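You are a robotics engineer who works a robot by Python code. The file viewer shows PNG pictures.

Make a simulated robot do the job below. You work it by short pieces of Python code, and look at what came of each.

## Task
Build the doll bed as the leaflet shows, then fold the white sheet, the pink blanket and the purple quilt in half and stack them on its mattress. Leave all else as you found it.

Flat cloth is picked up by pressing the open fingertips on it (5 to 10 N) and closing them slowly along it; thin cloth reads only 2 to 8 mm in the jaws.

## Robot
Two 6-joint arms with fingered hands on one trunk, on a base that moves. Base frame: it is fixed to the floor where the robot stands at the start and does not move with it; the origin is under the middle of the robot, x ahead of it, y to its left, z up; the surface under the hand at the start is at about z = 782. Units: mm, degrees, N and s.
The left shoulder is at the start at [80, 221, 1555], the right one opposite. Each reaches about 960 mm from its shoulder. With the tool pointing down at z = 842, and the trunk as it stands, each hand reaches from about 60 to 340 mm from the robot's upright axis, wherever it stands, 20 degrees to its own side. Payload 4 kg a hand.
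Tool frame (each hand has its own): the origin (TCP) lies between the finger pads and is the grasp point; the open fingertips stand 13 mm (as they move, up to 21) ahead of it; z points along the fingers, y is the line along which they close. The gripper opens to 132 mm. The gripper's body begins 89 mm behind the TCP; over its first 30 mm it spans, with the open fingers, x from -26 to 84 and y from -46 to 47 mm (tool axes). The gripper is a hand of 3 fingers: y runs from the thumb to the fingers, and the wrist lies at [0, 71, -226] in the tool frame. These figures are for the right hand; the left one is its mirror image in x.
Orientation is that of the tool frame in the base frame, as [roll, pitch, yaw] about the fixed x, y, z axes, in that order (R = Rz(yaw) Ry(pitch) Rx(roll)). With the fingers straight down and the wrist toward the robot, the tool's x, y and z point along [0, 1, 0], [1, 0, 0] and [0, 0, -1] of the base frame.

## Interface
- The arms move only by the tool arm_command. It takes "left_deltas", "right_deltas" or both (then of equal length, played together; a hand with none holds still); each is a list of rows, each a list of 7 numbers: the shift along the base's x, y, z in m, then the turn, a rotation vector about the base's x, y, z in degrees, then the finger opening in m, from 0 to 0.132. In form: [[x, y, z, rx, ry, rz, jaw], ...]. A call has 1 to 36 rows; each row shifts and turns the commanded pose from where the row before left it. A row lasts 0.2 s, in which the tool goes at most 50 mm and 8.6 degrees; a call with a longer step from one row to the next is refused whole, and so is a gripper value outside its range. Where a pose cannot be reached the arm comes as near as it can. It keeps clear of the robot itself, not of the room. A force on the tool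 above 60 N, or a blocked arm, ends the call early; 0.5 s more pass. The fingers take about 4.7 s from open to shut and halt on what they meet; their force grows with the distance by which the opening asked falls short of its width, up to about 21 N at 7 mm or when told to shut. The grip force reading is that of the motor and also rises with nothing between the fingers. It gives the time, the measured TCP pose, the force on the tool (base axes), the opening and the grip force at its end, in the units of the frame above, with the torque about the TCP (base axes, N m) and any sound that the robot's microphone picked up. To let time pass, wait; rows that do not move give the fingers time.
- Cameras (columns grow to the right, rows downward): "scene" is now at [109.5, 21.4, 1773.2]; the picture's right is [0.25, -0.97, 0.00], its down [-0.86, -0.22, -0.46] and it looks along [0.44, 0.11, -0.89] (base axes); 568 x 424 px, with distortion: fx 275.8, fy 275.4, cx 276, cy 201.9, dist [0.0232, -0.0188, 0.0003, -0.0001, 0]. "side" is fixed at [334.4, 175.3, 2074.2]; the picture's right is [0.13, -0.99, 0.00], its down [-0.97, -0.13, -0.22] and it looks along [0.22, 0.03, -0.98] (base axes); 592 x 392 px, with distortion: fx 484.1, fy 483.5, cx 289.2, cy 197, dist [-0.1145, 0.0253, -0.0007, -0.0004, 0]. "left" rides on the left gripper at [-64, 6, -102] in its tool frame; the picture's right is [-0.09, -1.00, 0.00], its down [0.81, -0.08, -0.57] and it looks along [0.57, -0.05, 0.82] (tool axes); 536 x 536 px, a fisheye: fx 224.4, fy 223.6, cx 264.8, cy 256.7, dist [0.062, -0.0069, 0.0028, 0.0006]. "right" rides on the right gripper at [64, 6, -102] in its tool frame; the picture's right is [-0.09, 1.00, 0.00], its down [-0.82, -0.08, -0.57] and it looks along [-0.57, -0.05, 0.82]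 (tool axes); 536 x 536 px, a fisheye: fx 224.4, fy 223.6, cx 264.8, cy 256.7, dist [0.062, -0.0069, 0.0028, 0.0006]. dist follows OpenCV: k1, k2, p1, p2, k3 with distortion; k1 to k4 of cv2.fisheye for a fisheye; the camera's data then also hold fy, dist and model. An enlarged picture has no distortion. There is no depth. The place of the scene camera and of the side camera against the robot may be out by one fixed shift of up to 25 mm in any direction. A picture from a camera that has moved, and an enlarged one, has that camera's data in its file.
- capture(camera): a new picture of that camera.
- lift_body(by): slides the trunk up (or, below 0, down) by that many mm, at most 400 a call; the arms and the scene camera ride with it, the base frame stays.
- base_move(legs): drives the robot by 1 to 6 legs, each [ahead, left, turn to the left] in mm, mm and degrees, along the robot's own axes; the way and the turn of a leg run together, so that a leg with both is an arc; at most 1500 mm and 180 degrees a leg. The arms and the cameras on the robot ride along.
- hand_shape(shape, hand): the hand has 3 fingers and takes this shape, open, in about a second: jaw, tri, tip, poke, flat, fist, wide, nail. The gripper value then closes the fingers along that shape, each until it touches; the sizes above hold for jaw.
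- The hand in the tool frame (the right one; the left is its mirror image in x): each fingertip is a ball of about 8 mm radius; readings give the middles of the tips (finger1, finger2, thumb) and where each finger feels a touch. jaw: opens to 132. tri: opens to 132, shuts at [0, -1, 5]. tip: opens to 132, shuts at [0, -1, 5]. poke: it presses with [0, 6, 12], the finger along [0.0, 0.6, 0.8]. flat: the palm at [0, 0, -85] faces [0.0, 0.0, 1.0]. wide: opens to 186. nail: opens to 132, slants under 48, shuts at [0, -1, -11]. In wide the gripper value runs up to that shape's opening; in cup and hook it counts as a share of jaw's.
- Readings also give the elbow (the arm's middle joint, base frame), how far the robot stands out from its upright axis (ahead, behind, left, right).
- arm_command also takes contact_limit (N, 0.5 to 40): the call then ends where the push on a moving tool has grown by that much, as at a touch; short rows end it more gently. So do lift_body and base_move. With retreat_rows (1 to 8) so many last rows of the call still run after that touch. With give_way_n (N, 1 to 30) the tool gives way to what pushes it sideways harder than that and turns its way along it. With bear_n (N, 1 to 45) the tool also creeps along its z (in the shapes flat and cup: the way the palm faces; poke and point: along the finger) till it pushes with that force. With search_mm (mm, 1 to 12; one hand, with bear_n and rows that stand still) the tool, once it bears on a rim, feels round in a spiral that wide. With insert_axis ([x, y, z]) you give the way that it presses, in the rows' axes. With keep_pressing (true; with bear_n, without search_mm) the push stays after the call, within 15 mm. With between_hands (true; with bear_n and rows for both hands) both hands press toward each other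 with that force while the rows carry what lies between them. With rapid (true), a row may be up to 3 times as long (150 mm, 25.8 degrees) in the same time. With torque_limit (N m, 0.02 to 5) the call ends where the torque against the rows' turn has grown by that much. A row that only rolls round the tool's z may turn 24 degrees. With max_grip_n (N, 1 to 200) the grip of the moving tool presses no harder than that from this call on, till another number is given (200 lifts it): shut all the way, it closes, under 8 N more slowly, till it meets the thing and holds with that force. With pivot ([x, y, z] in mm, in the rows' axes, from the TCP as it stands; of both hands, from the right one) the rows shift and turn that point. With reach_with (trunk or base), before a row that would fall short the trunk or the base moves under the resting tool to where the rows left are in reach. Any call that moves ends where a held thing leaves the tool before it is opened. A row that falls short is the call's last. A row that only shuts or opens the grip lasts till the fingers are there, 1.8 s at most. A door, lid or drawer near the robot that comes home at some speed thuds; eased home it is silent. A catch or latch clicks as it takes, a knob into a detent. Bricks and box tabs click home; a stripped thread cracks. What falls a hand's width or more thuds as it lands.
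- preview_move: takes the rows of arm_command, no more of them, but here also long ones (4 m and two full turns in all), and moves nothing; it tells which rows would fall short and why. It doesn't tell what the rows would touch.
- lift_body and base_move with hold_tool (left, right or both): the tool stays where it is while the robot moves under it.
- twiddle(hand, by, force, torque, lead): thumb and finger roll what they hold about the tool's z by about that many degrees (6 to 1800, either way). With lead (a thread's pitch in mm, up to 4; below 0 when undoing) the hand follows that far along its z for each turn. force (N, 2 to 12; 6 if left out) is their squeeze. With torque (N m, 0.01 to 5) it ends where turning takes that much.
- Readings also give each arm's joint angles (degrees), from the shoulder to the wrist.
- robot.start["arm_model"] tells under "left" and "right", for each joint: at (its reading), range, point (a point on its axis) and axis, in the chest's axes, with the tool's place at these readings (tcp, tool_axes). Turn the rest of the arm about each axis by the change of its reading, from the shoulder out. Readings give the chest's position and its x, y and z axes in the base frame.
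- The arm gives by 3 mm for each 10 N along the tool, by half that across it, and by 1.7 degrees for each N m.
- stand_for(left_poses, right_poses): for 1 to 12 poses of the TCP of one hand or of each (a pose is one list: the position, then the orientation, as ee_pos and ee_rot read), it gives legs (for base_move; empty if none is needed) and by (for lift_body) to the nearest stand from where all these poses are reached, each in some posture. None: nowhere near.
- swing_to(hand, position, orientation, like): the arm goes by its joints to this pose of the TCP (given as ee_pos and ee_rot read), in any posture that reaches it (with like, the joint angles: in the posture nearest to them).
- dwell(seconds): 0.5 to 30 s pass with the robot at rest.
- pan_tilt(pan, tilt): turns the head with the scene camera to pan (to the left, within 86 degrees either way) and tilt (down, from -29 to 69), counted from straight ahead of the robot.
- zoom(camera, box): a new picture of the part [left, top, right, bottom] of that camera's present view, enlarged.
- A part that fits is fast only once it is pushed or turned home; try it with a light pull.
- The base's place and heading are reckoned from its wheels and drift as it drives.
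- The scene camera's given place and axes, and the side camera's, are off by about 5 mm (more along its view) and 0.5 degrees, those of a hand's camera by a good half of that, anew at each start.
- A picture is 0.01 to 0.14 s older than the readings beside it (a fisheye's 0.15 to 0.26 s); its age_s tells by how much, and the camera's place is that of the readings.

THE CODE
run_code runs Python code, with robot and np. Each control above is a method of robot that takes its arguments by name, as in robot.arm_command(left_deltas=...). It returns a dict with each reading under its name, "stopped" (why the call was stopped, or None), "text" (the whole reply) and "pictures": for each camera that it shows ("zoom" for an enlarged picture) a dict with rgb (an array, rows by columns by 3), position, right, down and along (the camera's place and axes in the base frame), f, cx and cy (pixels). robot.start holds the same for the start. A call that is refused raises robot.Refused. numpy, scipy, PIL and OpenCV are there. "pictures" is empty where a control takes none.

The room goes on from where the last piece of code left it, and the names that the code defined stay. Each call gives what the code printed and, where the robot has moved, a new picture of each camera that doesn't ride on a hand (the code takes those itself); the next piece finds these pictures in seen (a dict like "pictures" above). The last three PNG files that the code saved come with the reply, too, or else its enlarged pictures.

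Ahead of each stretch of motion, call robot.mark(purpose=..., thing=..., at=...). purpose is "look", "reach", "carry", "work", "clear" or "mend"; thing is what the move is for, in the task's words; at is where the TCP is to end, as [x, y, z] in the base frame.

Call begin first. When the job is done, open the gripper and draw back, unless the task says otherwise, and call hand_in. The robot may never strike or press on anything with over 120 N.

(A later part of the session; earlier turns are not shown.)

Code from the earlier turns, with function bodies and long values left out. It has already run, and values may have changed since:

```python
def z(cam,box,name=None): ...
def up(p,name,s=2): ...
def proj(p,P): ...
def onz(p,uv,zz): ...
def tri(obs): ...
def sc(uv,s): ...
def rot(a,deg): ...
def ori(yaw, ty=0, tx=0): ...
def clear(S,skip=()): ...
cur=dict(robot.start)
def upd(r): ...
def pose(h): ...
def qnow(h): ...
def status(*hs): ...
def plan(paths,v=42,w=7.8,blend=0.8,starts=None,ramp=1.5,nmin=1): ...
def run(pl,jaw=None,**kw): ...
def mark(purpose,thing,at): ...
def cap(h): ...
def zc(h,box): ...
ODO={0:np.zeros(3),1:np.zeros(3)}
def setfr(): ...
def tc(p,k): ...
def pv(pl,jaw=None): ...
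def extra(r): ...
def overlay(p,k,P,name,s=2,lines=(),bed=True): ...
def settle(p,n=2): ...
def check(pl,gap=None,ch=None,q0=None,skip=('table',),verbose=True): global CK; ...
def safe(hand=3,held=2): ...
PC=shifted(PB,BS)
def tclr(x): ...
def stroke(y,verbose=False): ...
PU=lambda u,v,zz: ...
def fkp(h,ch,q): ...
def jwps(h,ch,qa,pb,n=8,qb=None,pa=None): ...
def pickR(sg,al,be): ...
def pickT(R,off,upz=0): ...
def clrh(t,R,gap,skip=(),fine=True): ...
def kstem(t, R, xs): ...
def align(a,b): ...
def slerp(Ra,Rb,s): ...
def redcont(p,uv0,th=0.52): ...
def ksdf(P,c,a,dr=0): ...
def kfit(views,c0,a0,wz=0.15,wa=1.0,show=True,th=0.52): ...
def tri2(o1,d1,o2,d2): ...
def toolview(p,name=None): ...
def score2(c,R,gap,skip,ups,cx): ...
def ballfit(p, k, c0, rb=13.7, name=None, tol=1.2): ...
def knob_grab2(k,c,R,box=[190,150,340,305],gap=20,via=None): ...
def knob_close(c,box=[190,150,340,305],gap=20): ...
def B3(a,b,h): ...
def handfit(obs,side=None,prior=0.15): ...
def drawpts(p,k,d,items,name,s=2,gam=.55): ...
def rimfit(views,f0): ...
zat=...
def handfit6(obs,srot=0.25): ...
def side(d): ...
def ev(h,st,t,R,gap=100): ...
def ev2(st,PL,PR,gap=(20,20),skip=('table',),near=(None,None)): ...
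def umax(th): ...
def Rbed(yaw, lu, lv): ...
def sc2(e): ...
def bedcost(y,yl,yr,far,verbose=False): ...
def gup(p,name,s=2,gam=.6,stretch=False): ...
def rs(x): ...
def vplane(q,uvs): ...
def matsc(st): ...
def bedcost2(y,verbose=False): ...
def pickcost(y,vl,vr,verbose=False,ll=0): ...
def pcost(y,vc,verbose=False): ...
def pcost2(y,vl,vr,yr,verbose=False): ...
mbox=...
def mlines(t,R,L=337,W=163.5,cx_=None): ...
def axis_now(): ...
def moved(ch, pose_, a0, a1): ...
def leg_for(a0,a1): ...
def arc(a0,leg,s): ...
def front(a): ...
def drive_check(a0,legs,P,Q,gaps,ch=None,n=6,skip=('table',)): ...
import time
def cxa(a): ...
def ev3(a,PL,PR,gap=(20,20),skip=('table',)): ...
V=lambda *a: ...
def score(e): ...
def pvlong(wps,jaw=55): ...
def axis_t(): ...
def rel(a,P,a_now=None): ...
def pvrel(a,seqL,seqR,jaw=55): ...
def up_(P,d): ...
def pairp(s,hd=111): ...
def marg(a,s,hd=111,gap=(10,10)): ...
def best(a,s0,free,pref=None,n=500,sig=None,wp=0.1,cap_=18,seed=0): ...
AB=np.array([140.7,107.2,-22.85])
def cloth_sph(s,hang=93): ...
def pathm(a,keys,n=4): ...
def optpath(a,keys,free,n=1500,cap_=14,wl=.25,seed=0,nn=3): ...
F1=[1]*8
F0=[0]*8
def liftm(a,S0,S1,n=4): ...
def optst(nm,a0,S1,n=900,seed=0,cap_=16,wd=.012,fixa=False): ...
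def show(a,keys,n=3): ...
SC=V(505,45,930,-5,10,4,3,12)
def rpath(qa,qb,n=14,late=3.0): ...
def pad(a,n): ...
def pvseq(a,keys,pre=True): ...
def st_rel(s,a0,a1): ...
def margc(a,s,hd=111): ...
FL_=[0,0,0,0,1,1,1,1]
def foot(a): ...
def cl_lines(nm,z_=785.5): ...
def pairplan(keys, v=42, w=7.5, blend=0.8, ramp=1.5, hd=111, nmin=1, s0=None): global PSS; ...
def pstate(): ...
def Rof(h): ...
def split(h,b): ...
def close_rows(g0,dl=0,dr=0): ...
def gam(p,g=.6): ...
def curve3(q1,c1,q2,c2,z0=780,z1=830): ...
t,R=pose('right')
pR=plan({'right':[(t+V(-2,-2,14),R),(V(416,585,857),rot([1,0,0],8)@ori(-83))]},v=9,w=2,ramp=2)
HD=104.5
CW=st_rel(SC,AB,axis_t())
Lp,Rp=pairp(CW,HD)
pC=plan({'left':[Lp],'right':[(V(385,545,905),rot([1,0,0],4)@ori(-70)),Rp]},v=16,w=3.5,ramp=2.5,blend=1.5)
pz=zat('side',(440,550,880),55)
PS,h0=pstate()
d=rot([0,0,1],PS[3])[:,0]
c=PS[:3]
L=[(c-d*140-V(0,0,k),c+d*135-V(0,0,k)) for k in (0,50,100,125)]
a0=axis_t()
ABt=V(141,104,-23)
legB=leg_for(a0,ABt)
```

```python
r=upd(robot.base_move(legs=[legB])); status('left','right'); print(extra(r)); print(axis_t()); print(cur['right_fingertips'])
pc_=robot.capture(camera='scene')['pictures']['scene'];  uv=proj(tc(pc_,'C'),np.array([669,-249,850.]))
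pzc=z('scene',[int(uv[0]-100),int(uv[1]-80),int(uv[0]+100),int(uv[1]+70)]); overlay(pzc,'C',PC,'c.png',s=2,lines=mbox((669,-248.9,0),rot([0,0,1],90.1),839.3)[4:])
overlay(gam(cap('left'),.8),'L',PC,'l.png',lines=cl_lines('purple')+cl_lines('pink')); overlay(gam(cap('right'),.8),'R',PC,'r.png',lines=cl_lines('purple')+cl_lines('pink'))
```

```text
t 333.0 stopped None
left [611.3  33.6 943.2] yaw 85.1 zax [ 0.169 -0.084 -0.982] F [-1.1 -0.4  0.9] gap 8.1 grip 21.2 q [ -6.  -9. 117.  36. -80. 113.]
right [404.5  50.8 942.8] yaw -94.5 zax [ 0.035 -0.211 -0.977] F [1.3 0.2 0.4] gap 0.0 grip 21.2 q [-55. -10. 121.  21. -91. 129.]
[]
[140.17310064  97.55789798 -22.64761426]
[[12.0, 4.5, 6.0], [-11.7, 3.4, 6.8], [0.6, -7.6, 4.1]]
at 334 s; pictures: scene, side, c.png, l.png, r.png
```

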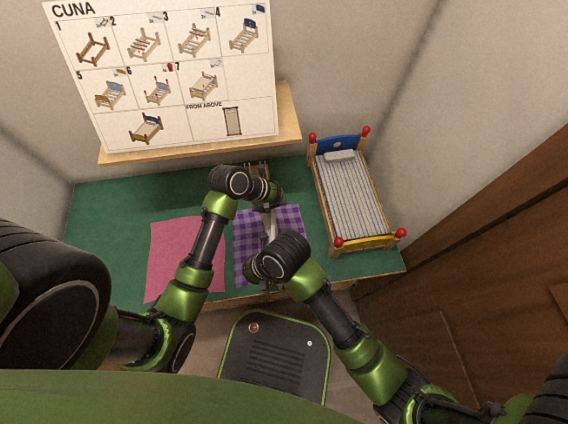

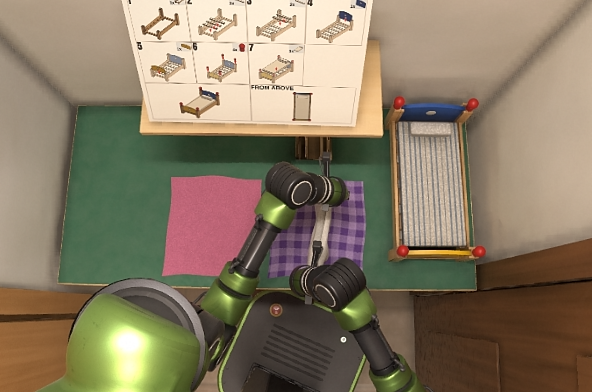

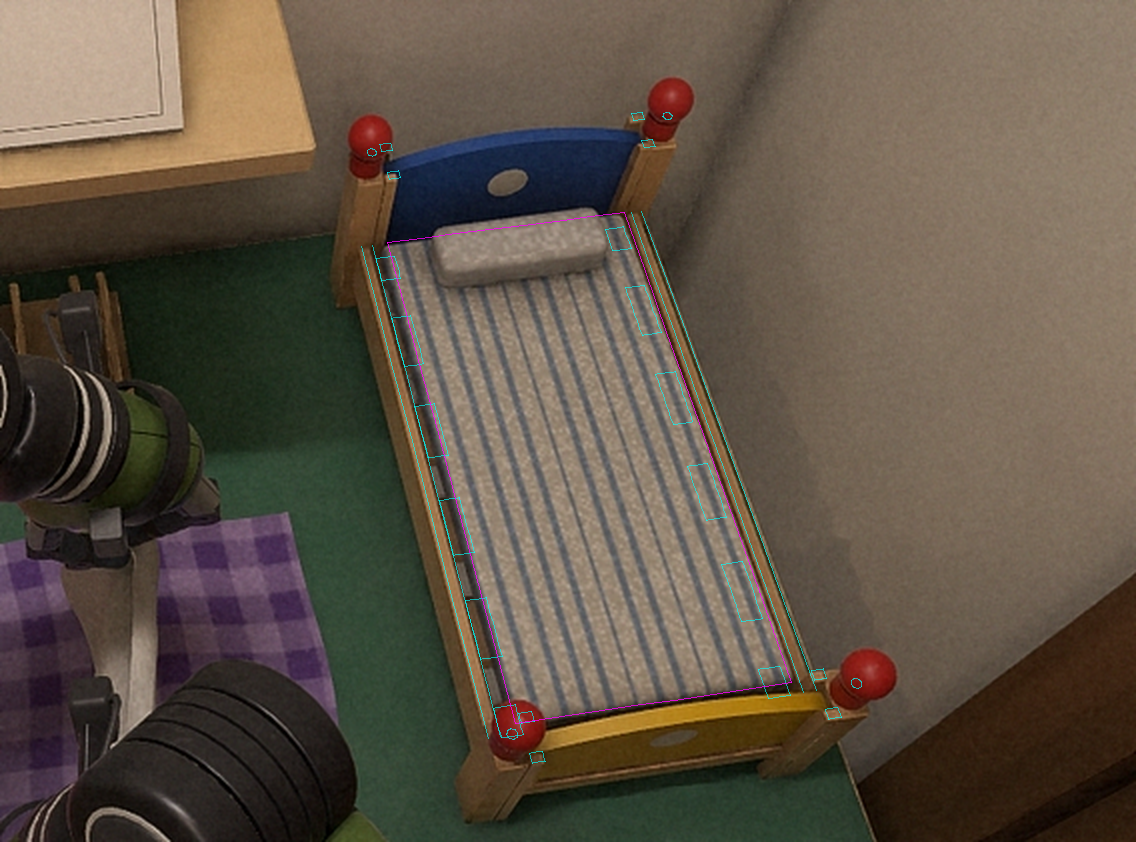

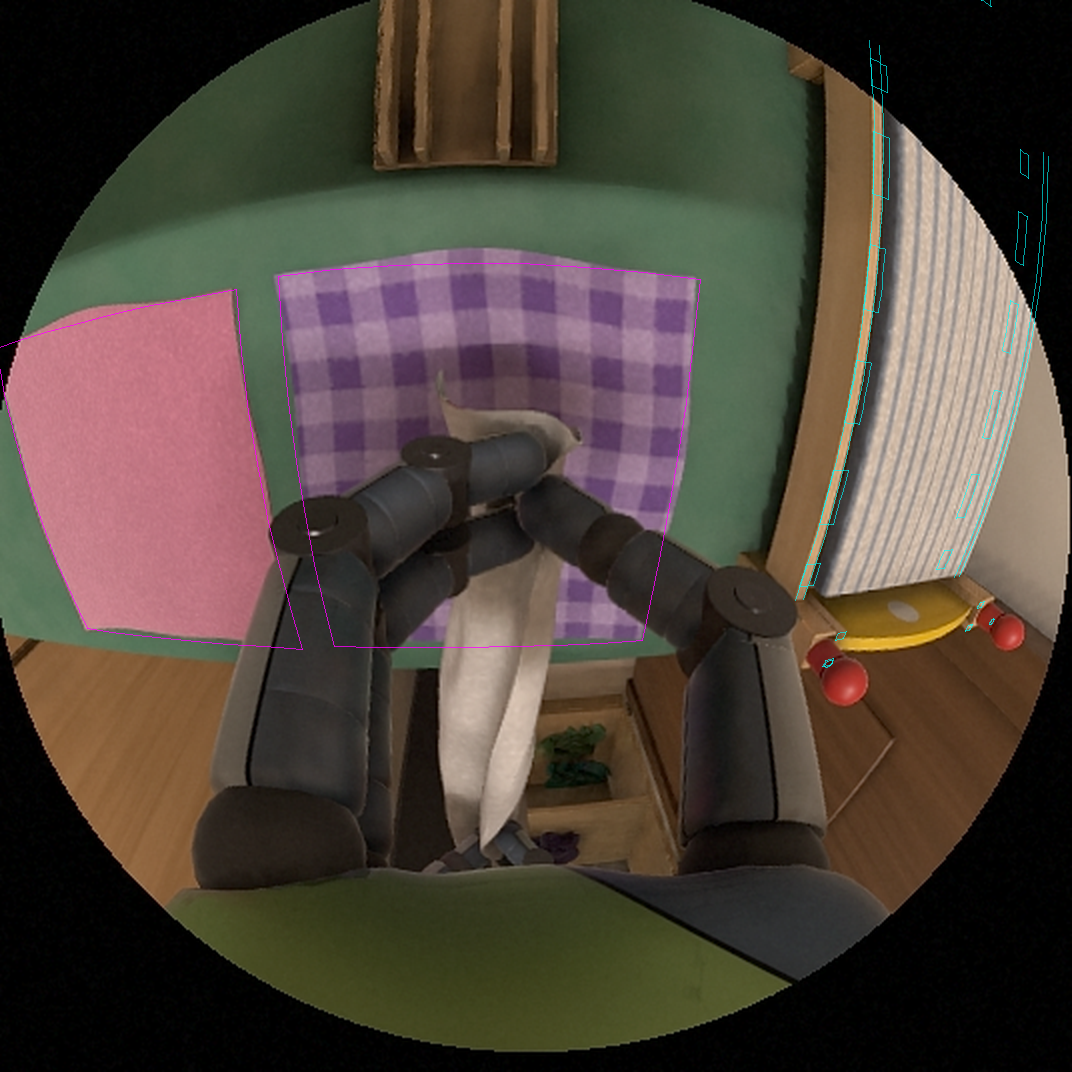

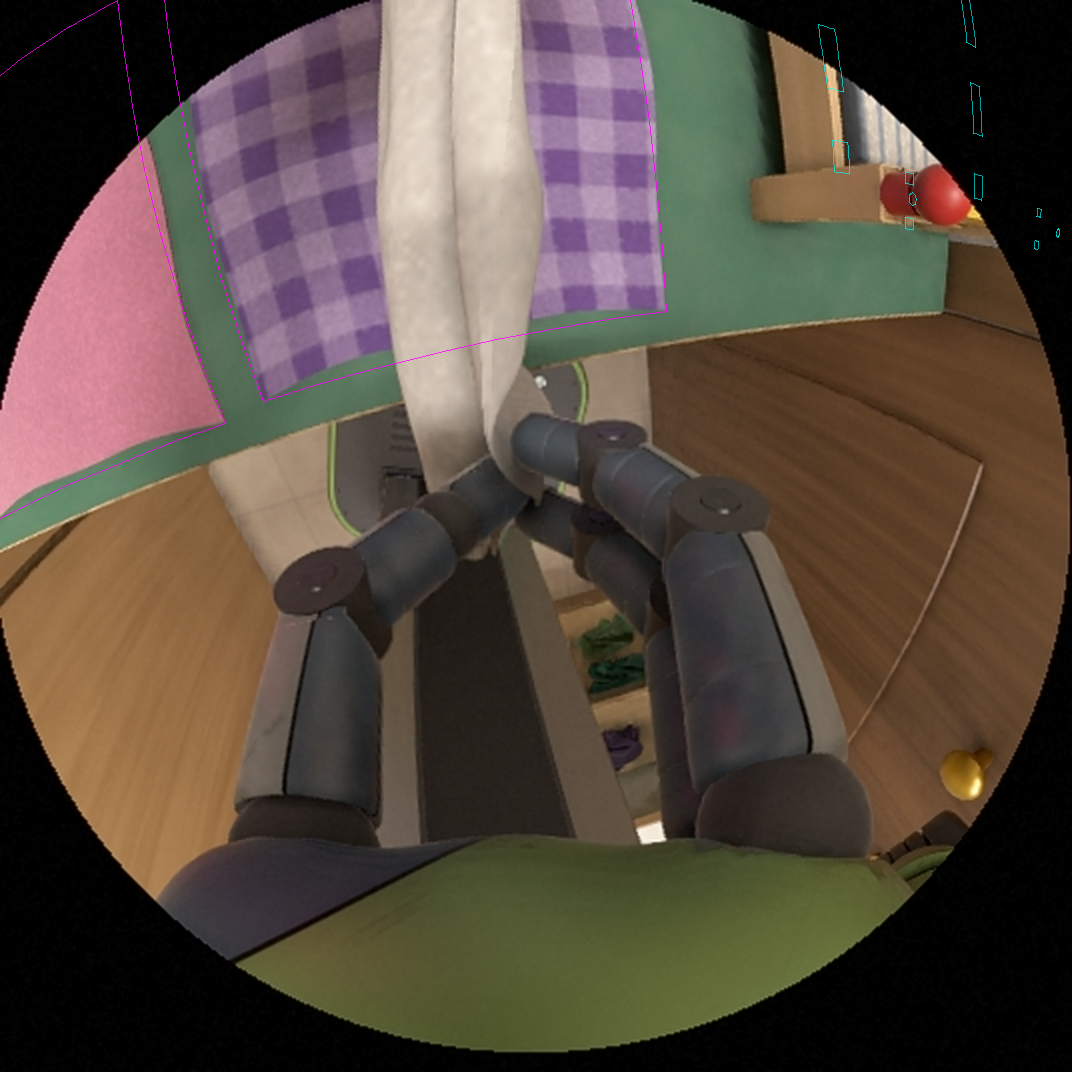

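```python
ODO[4]=ODO[3]+V(0,1.5,0); ST=4; setfr(); AN=axis_t(); PS,h0=pstate(); print(AN,PS.round(1),h0)
HANG=118; HDm=103
def cloth_sph(s,hang=None):
    hang=HANG; cu,cv,z_,phi=s[:4]; d=rot([0,0,1],phi)[:,0]; c=V(cu,cv,z_); S=[]
    for x in np.linspace(-122,118,11):
        for zz in (hang-14,hang-45,hang-75): S.append([*(c+d*x-V(0,0,zz)),14])
    return np.array(S)
def margc(a,s,hd=None):
    m,e=marg(a,s,HDm)
    cc=clear(cloth_sph(s),('mattB','pillowB','table')) if (s[2]>978 or (s[2]>880 and s[1]>-200)) else (99,'')
    return min(m,cc[0]*2),e,cc
t0=time.time()
keysC=[PS,(560,-10,975,-8,16,35,10,25),(625,-95,992,-3,14,62,12,45),(645,-190,995,0,12,68,12,55),(646,-300,1000,0,11,68,12,56),(646,-322,979,0,9,64,6,55)]
keysD=[PS,(505,-30,1000,-12,12,15,12,20),(520,-110,1050,-18,14,35,22,35),(590,-250,1050,-2,17,68,24,56),(646,-300,1010,0,11,68,12,56),(646,-322,979,0,9,64,6,55)]
RES=[]
for keys in (keysC,keysD):
    K,M,c=optpath(AN,keys,[F0,F1,F1,F1,FL_,FL_],n=2200,seed=1,nn=4,cap_=14); print(K,M,c,time.time()-t0); RES.append(K)
```

```text
[140.1718541   96.0578985  -22.64761426] [508.7  39.5 935.2  -4.4  10.1   4.1   3.   12. ] 104.26283185530158
[[ 509.   40.  935.   -4.   10.    4.    3.   12.]
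 [ 561.  -36.  915.    6.   -0.   44.    6.   29.]
 [ 664. -141.  983.    7.    1.   64.   16.   52.]
 [ 647. -239.  981.    6.    0.   68.    5.   66.]
 [ 646. -300. 1000.    0.    4.   68.    5.   69.]
 [ 646. -322.  979.    0.    5.   66.    0.   69.]] [16. 18. 16. 14. 16. 14. 14. 14. 15. 14. 14. 14. 14. 14. 14. 14. 14. 14. 14. 14. 14.] 6.5 48.31351184844971
[[ 509.   40.  935.   -4.   10.    4.    3.   12.]
 [ 501.    9.  959.   -9.    3.    9.    0.   16.]
 [ 492.  -99. 1050.  -29.   16.   31.   28.   29.]
 [ 601. -257. 1058.   -2.   26.   74.   29.   52.]
 [ 646. -300. 1010.    0.    5.   69.   15.   56.]
 [ 646. -322.  979.    0.    5.   66.    7.   56.]] [16. 15. 15. 15. 14. 15. 14. 12. 10.  9. 10. 11. 13. 14. 14. 14. 14. 14. 14. 14. 14.] 18.9 97.5911648273468
at 334 s; pictures: none, as the robot has not moved
```

```python
KC=[V(561,-25,945,3,1,40,6,28),V(655,-125,996,5,1,65,14,55),V(648,-235,996,3,2,68,5,66),V(646,-308,992,0,5,66,3,67)]
show(AN,[PS]+KC,3)
pK=pairplan(KC,v=26,w=6,blend=1.0,ramp=2.5,hd=[h0,102.5,102.5,102.5,102.5])
check(pK,gap=10); print(pv(pK))
```

```text
[526.  18. 938.  -2.   7.  16.   4.  17.] 18 L 19 1 40 shelf12 48 shelf9 R 19 4 177 rdoor5 142 kNL14 aa 61 cl 89.8 rackY30
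[544.  -3. 942.   1.   4.  28.   5.  23.] 10 L 20 1 22 shelf12 28 shelf8 R 15 4 181 rdoor5 119 kNL13 aa 71 cl 75.0 rackY30
[561. -25. 945.   3.   1.  40.   6.  28.] 5 L 23 1 12 shelf13 27 shelf8 R 12 4 184 rdoor5 95 kNL17 aa 84 cl 65.1 rackY30
[592. -58. 962.   4.   1.  48.   9.  37.] 1 L 28 1 3 shelf13 22 shelf8 R 10 4 191 rdoor5 68 kNL17 aa 88 cl 59.8 kNL1
[624. -92. 979.   4.   1.  57.  11.  46.] 7 L 33 1 16 shelf13 25 shelf10 R 9 4 185 shelf13 59 kNL17 aa 93 cl 25.6 kNL1
[ 655. -125.  996.    5.    1.   65.   14.   55.] 11 L 39 1 34 shelf13 24 shelf1 R 11 4 169 shelf13 72 kNL23 aa 98 cl 23.7 kNL0
[ 653. -162.  996.    4.    1.   66.   11.   59.] 10 L 42 1 39 shelf13 26 shelf1 R 10 4 159 shelf13 60 kNL26 aa 90 cl 21.0 pNL0
[ 650. -198.  996.    4.    2.   67.    8.   62.] 10 L 45 1 42 shelf11 28 shelf1 R 10 4 148 shelf13 53 kNL27 aa 82 cl 27.1 foot0
[ 648. -235.  996.    3.    2.   68.    5.   66.] 10 L 45 3 44 shelf11 36 shelf10 R 10 4 136 shelf13 50 kNL27 aa 75 cl 24.7 foot0
[ 647. -259.  995.    2.    3.   67.    4.   66.] 11 L 44 3 41 shelf11 45 shelf10 R 11 4 131 shelf12 55 kNL27 aa 71 cl 23.9 foot0
[ 647. -284.  993.    1.    4.   67.    4.   67.] 12 L 41 2 38 shelf11 51 shelf9 R 12 4 126 shelf12 66 kNL27 aa 68 cl 23.2 foot0
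[ 646. -308.  992.    0.    5.   66.    3.   67.] 13 L 34 2 33 shelf10 57 shelf8 R 13 4 123 shelf12 67 kNR23 aa 64 cl 20.0 pNR0
left 22 rows; joint margin (17, 0, 1) arm (3.0, 'shelf13', 8) hand (22.0, 'shelf8', 8) held (999,) dq 7 q end [-16.  34.  36. 124. -59.  52.]
right 22 rows; joint margin (9, 9, 4) arm (122.2, 'shelf12', 21) hand (51.5, 'kNL27', 17) held (999,) dq 5 q end [ -25.    4.  101.  -28. -102.   83.]
  arm to arm (52, 0, 8, 15)
True
at 335 s; pictures: scene, side
```

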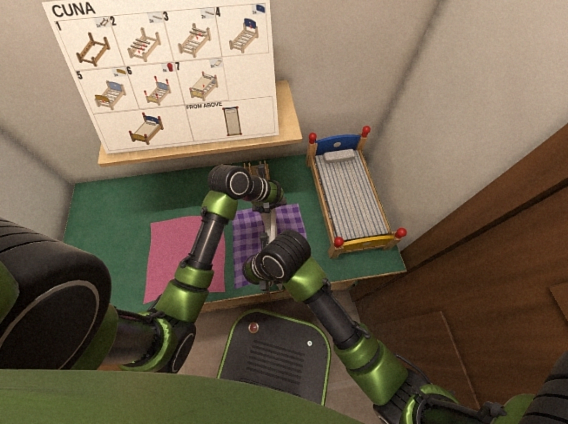

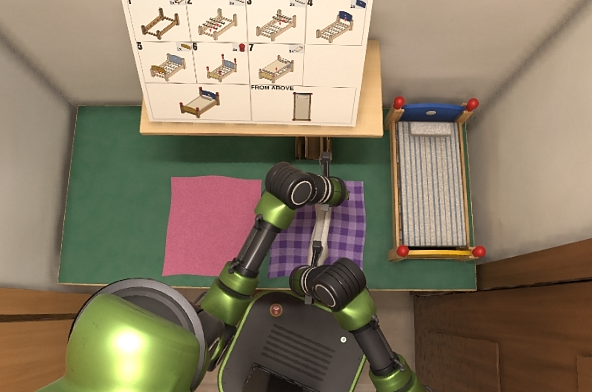

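```python
KC=[V(540,-15,930,5,2,52,6,32),V(655,-122,987,6,1,68,15,56),V(648,-235,990,3,2,70,6,67),V(646,-308,990,0,5,68,4,68)]
show(AN,[PS]+KC,4)
pK=pairplan(KC,v=26,w=6,blend=1.0,ramp=2.5,hd=[h0,102.5,102.5,102.5,102.5])
check(pK,gap=10); print(pv(pK))
```

```text
[517.  26. 934.  -2.   8.  16.   4.  17.] 16 L 16 1 53 shelf12 58 shelf6 R 18 1 174 rdoor5 150 kNL14 aa 58 cl 98.5 rackY30
[524.  12. 933.   0.   6.  28.   4.  22.] 16 L 16 1 51 shelf12 55 shelf8 R 17 4 177 rdoor5 135 kNL13 aa 66 cl 90.5 rackY30
[532.  -1. 931.   3.   4.  40.   5.  27.] 15 L 16 1 53 shelf13 65 shelf8 R 15 4 178 rdoor5 119 kNL13 aa 76 cl 83.2 rackY30
[540. -15. 930.   5.   2.  52.   6.  32.] 14 L 18 1 75 shelf13 83 shelf10 R 14 4 178 rdoor5 102 kNL11 aa 87 cl 77.1 rackY30
[569. -42. 944.   5.   2.  56.   8.  38.] 12 L 23 1 60 shelf13 65 shelf10 R 12 4 185 rdoor5 75 kNL17 aa 90 cl 64.9 rackY30
[598. -68. 958.   6.   2.  60.  10.  44.] 11 L 28 1 52 shelf13 52 shelf1 R 11 4 190 rdoor5 56 kNL17 aa 94 cl 45.8 kNL2
[626. -95. 973.   6.   1.  64.  13.  50.] 12 L 33 1 53 shelf13 45 shelf1 R 12 4 189 shelf13 52 kNL17 aa 97 cl 19.7 kNL1
[ 655. -122.  987.    6.    1.   68.   15.   56.] 13 L 39 1 56 shelf11 39 shelf1 R 13 4 173 shelf13 66 kNL23 aa 101 cl 22.2 railL0
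[ 653. -150.  988.    5.    1.   68.   13.   59.] 12 L 41 1 56 shelf11 39 shelf1 R 12 4 165 shelf13 56 kNL26 aa 95 cl 18.2 railL3
[ 652. -178.  988.    4.    2.   69.   10.   62.] 12 L 44 1 56 shelf11 39 shelf1 R 12 4 157 shelf13 49 kNL26 aa 89 cl 20.1 railL30
[ 650. -207.  989.    4.    2.   70.    8.   64.] 12 L 44 3 56 shelf11 41 shelf1 R 12 4 148 shelf13 45 kNL27 aa 83 cl 26.5 foot0
[ 648. -235.  990.    3.    2.   70.    6.   67.] 12 L 42 3 56 shelf11 47 shelf10 R 12 4 139 shelf13 44 kNL27 aa 77 cl 24.7 foot0
[ 648. -253.  990.    2.    3.   70.    6.   67.] 13 L 41 3 53 shelf11 51 shelf10 R 13 4 137 shelf12 48 kNL27 aa 74 cl 24.1 foot0
[ 647. -272.  990.    2.    4.   69.    5.   68.] 13 L 40 2 49 shelf10 54 kFL6 R 13 4 132 shelf12 56 kNL27 aa 71 cl 23.5 foot0
[ 646. -290.  990.    1.    4.   68.    4.   68.] 13 L 35 2 44 shelf10 56 kFL6 R 13 4 129 shelf12 66 kNL0 aa 69 cl 23.0 foot0
[ 646. -308.  990.    0.    5.   68.    4.   68.] 14 L 28 2 37 shelf10 62 kFL6 R 14 4 126 shelf12 66 kNR23 aa 66 cl 20.0 pNR0
left 25 rows; joint margin (15, 4, 1) arm (37.4, 'shelf10', 24) hand (39.1, 'shelf1', 16) held (999,) dq 7 q end [-16.  36.  30. 128. -63.  48.]
right 25 rows; joint margin (11, 11, 4) arm (125.8, 'shelf12', 24) hand (45.2, 'kNL27', 19) held (999,) dq 4 q end [ -25.    3.  101.  -28. -101.   83.]
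  arm to arm (52, 0, 8, 15)
True
at 335 s; pictures: scene, side
```

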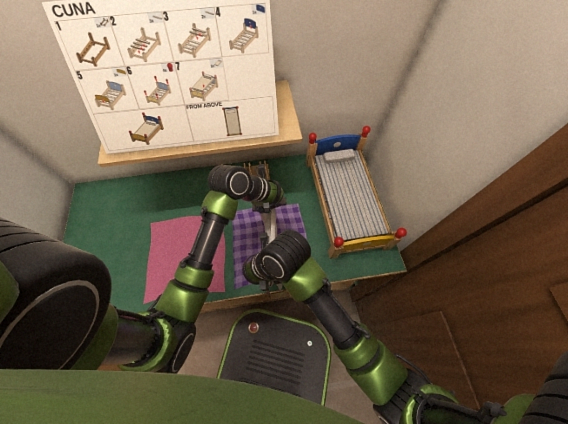

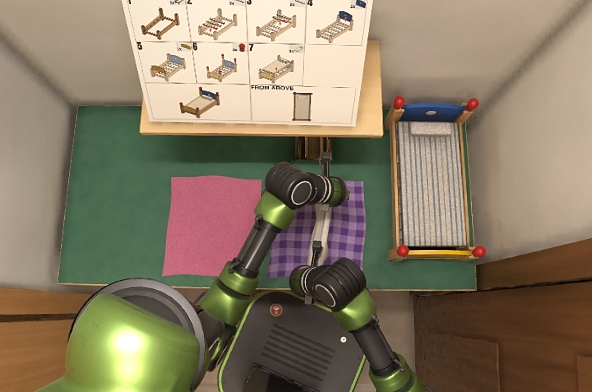

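```python
r=run(settle(pK,3)); status('left','right'); print(extra(r)); print(cur['right_fingertips']); PS,h0=pstate(); print(PS.round(1),h0)
MB=mbox((669,-248.9,0),rot([0,0,1],90.1),839.3)[4:]
pl_=cap('left'); pr_=cap('right'); overlay(gam(pl_,.8),'L',PC,'l.png',lines=MB,bed=False); overlay(gam(pr_,.8),'R',PC,'r.png',lines=MB,bed=False)
pz=zat('side',(650,-270,900),100); overlay(gam(pz,.8),'S',PC,'s.png',lines=MB,bed=False)
```

```text
["left joints allow a turn about the tool's z of: [20.0, -70.0]", "right joints allow a turn about the tool's z of: [80.0, -20.0]", 'stops so far: 1']
t 341.0 stopped None
left [ 747.6 -303.9  992.8] yaw 89.6 zax [ 0.09  -0.923 -0.374] F [-1.6  1.  -1.5] gap 7.8 grip 20.9 q [-16.  33.  35. 127. -61.  49.]
right [ 542.7 -303.1  993. ] yaw -89.9 zax [ 0.072 -0.925 -0.373] F [ 1.9 -0.6 -0.3] gap 0.0 grip 20.7 q [ -25.    2.  102.  -29. -101.   83.]
['left_mean force: [-1.94, 0.95, -1.67]', 'right_mean force: [2.14, -0.15, -0.25]']
[[12.0, 4.5, 6.0], [-11.7, 3.4, 6.8], [0.6, -7.6, 4.1]]
[ 645.8 -310.9  989.9   -0.2    5.4   67.9    4.3   68. ] 102.55529527024294
at 341 s; pictures: scene, side, l.png, r.png, s.png
```

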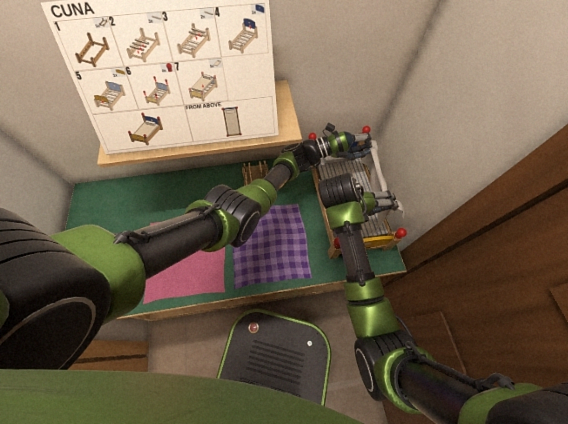

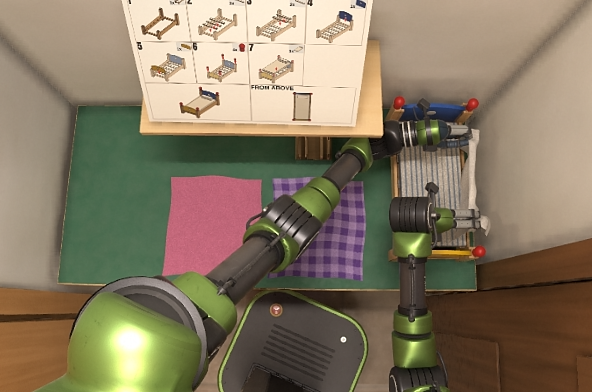

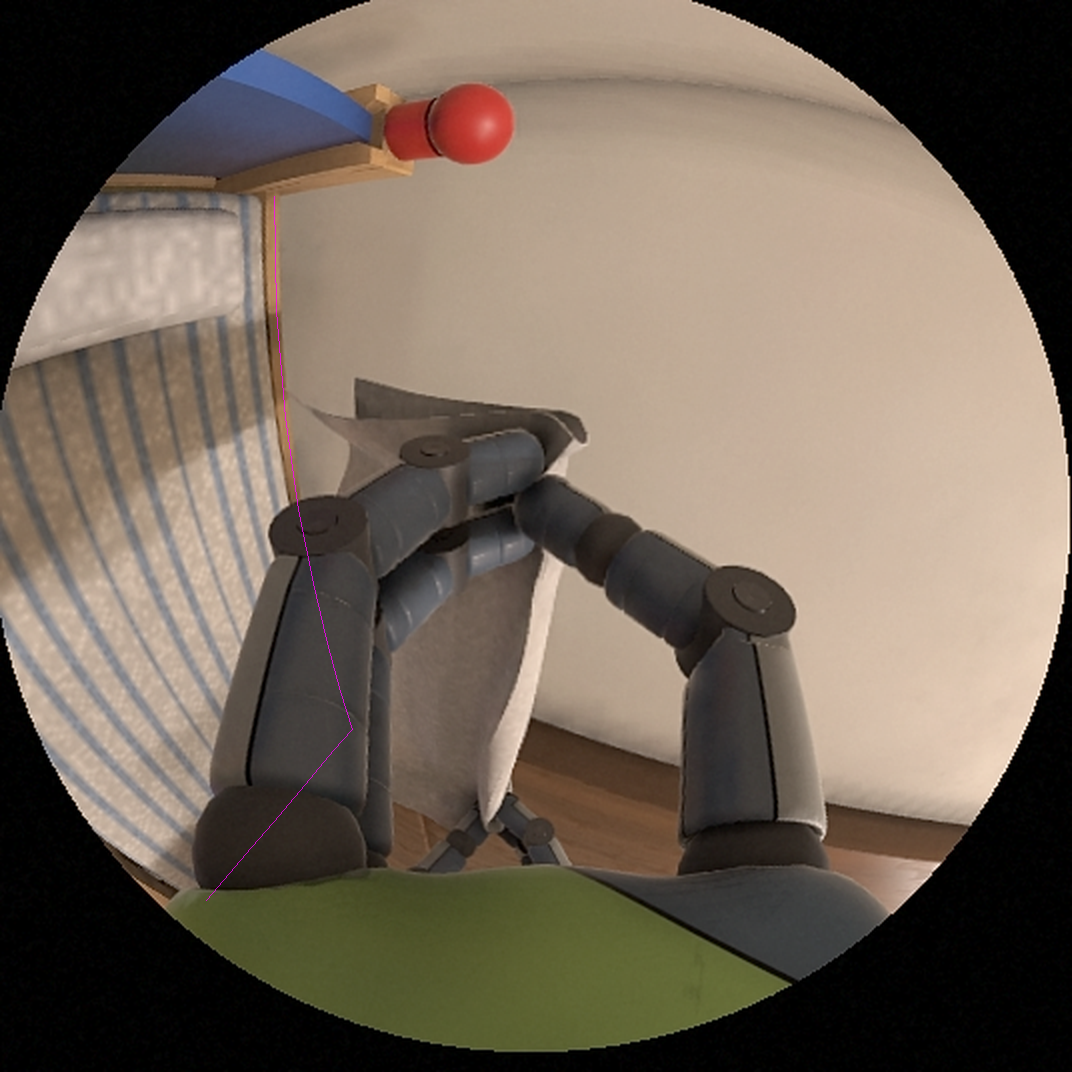

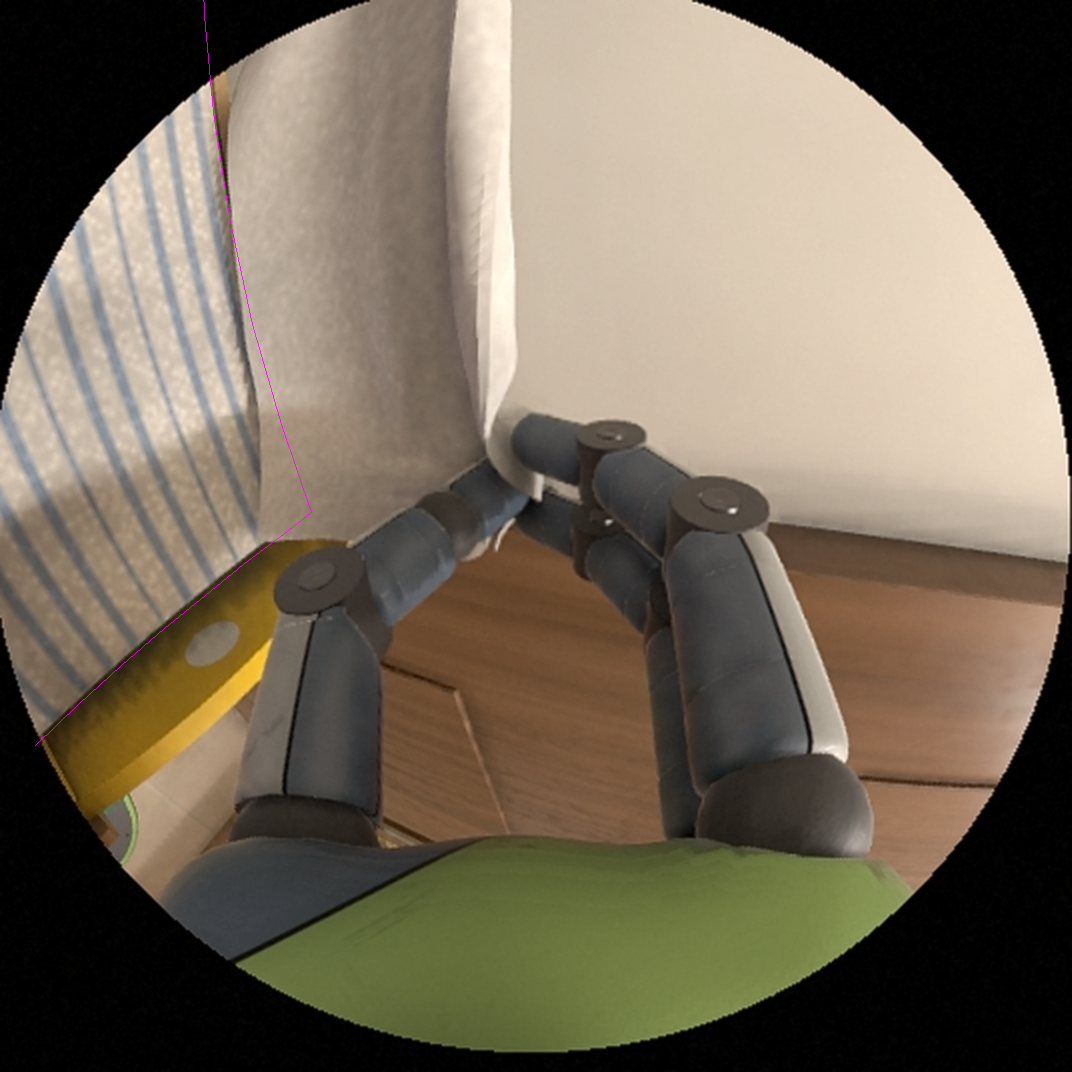

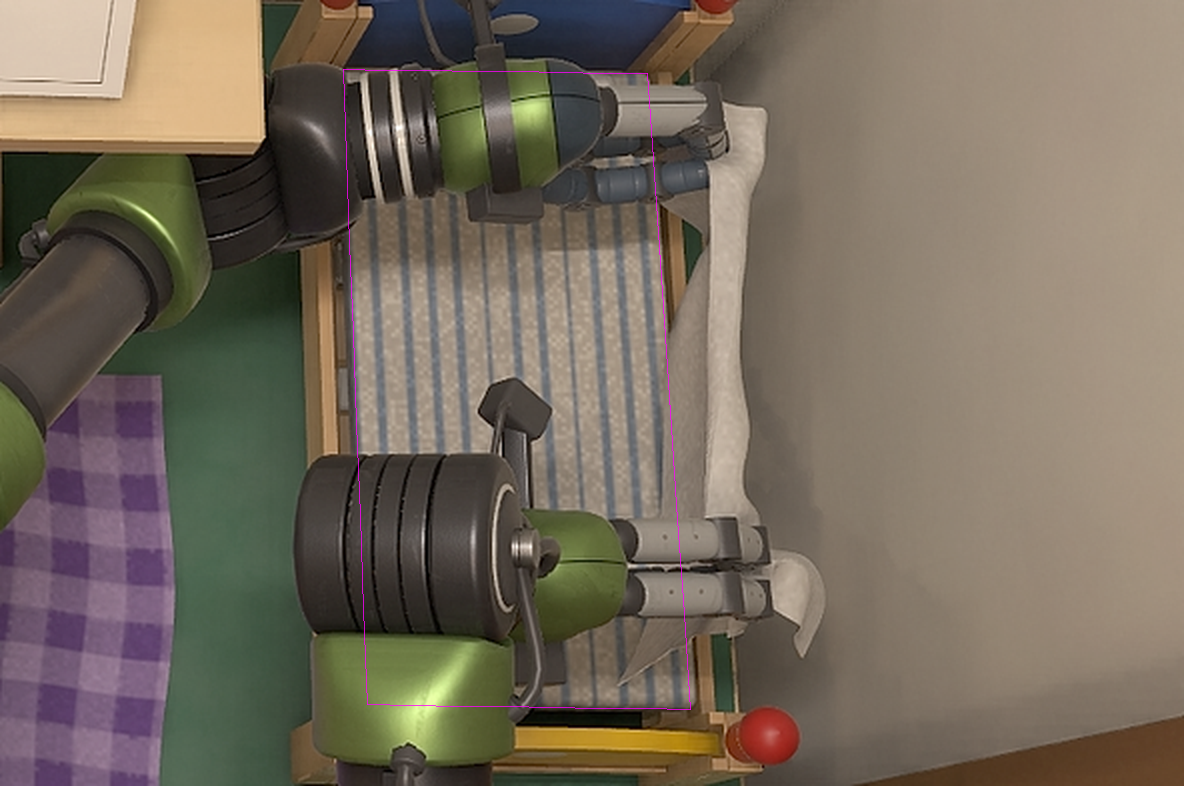

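```python
qs,ql,qr=tc(pz,'S'),tc(pl_,'L'),tc(pr_,'R')
print('near-left',*tri([(qs,sc((618,686),2)),(qr,sc((258,541),2))]))
print('far-left',*tri([(qs,sc((659,200),2)),(ql,sc((287,393),2))]))
pzc=zat('scene',(640,-320,930),60); up(gam(pzc,.7),'c.png',2)
pzs=zat('side',(540,-320,950),35); up(gam(pzs,.8),'s.png',2)
zr=zc('right',[190,180,320,310]); up(gam(zr,.8),'r.png',2)
```

```text
near-left [ 510.5526837  -290.97753613  867.74695212] [0.1, 0.1]
far-left [ 759.25702958 -321.14753379  876.09689399] [3.4, 3.4]
at 341 s; pictures: c.png, s.png, r.png
```

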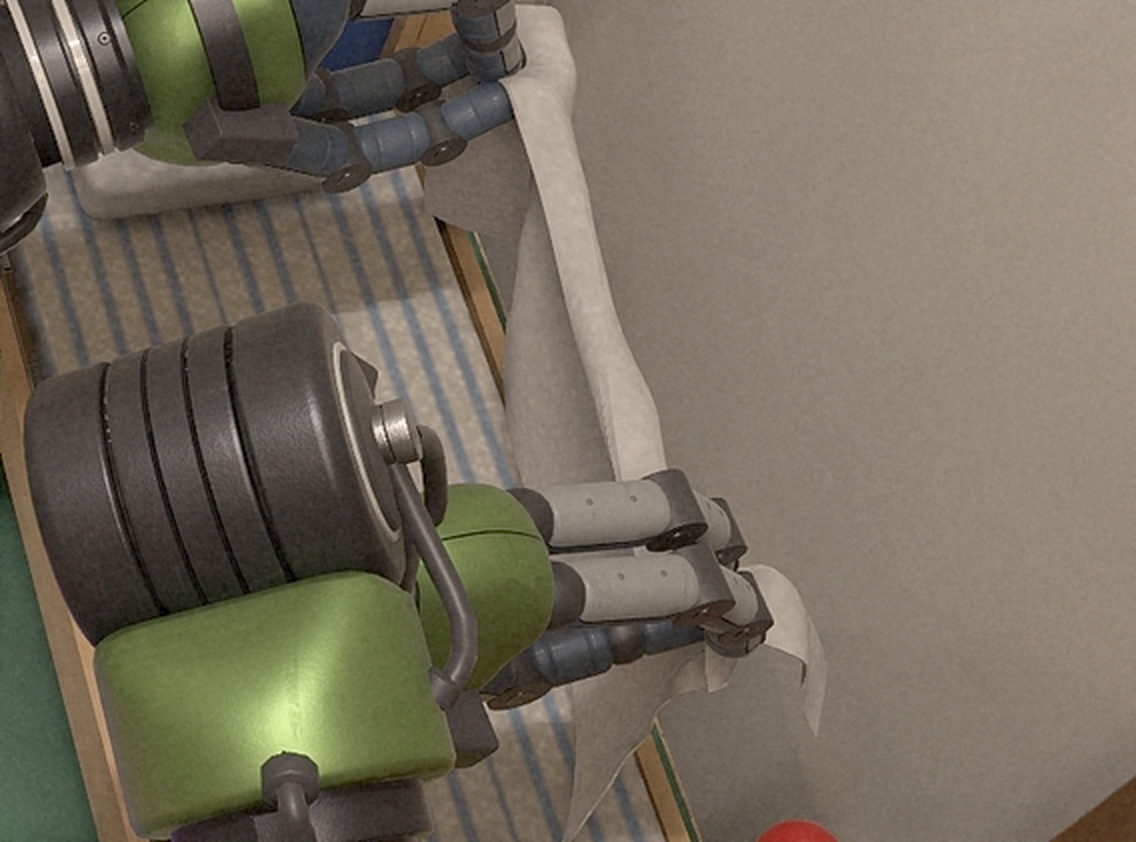

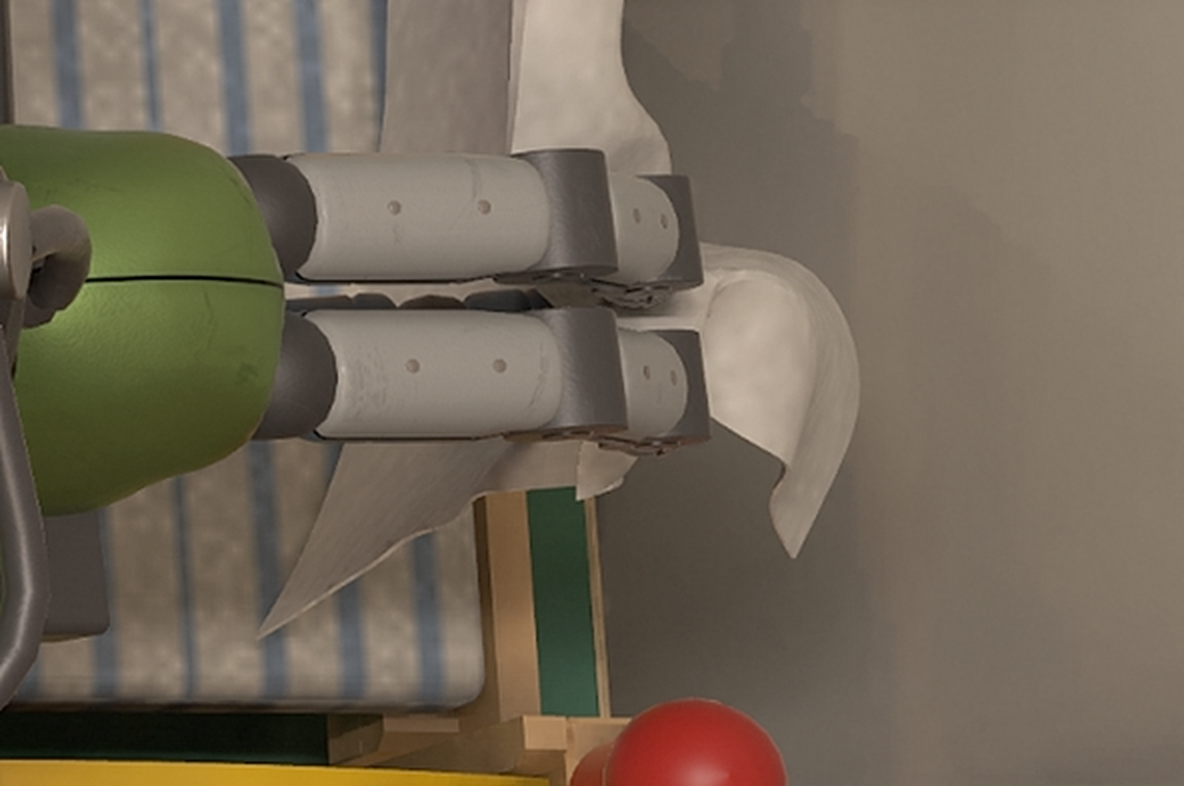

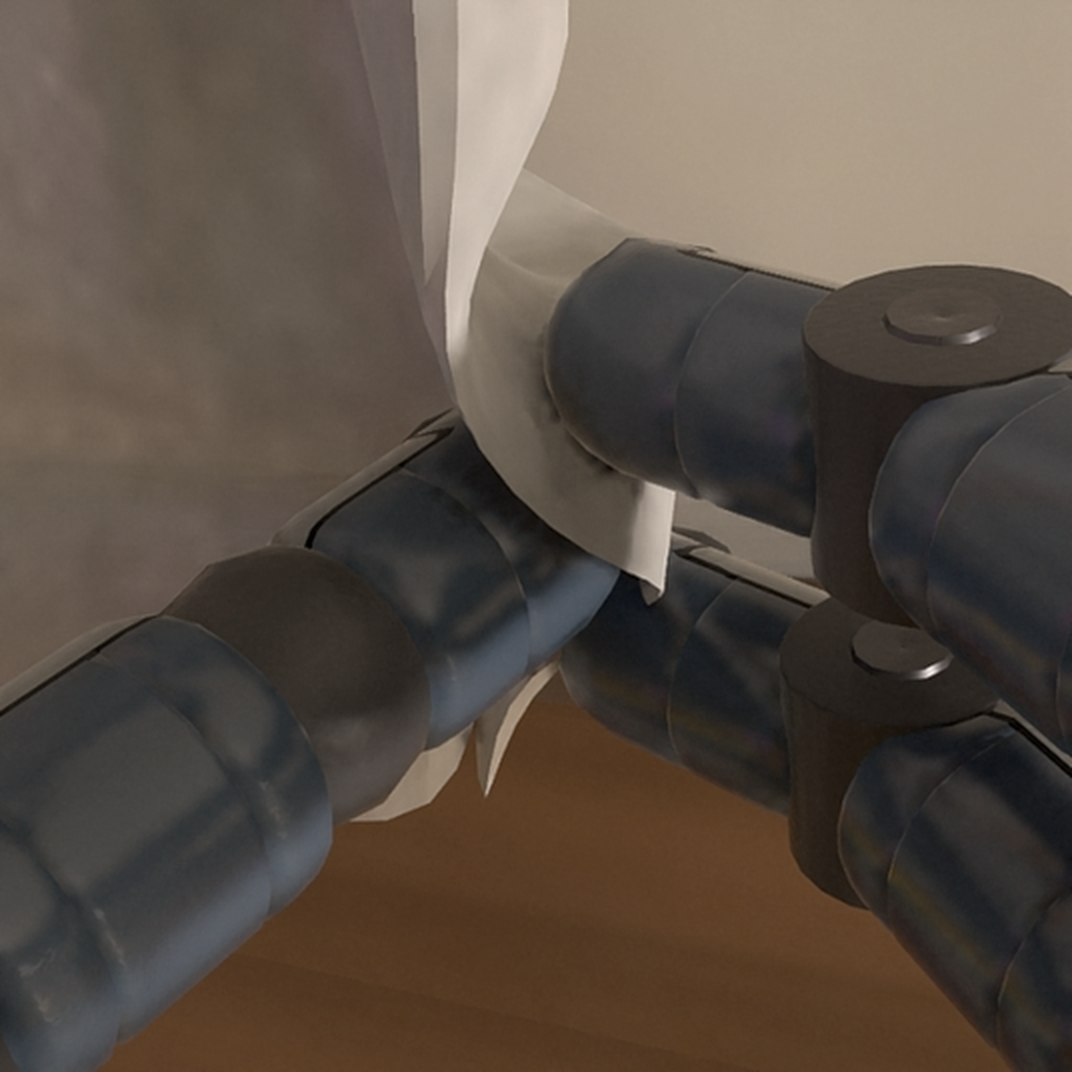

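```python
qs2,qc=tc(pzs,'S'),tc(pzc,'C')
print('near-left (S,C)',*tri([(qs2,sc((257,638),2)),(qc,sc((566,842),2))]))
print('near-right',*tri([(qs2,sc((793,559),2)),(qc,sc((816,737),2))]))
print('near loop tip',*tri([(qs2,sc((579,500),2)),(qc,sc((707,692),2))]), *tri([(qs2,sc((579,500),2)),(tc(zr,'R'),sc((487,797),2))]))
for zz in (860,870,880,890,900,910): print(zz,onz(ql,sc((287,393),2),zz).round(0),onz(ql,sc((355,380),2),zz).round(0))
up(gam(zc('left',[120,160,310,290]),.8),'l.png',2)
```

```text
near-left (S,C) [ 507.3058212  -283.84130537  892.33320756] [1.2, 1.2]
near-right [ 516.43238539 -357.01820456  932.16229206] [0.3, 0.3]
near loop tip [ 518.31137486 -304.48495014  979.28357255] [0.0, 0.0] [ 518.0868419  -304.06372949  980.17357934] [0.1, 0.1]
860 [ 753. -330.  860.] [ 749. -376.  860.]
870 [ 756. -322.  870.] [ 753. -365.  870.]
880 [ 759. -314.  880.] [ 756. -355.  880.]
890 [ 763. -306.  890.] [ 759. -344.  890.]
900 [ 766. -298.  900.] [ 763. -333.  900.]
910 [ 769. -290.  910.] [ 766. -322.  910.]
at 341 s; pictures: l.png
```

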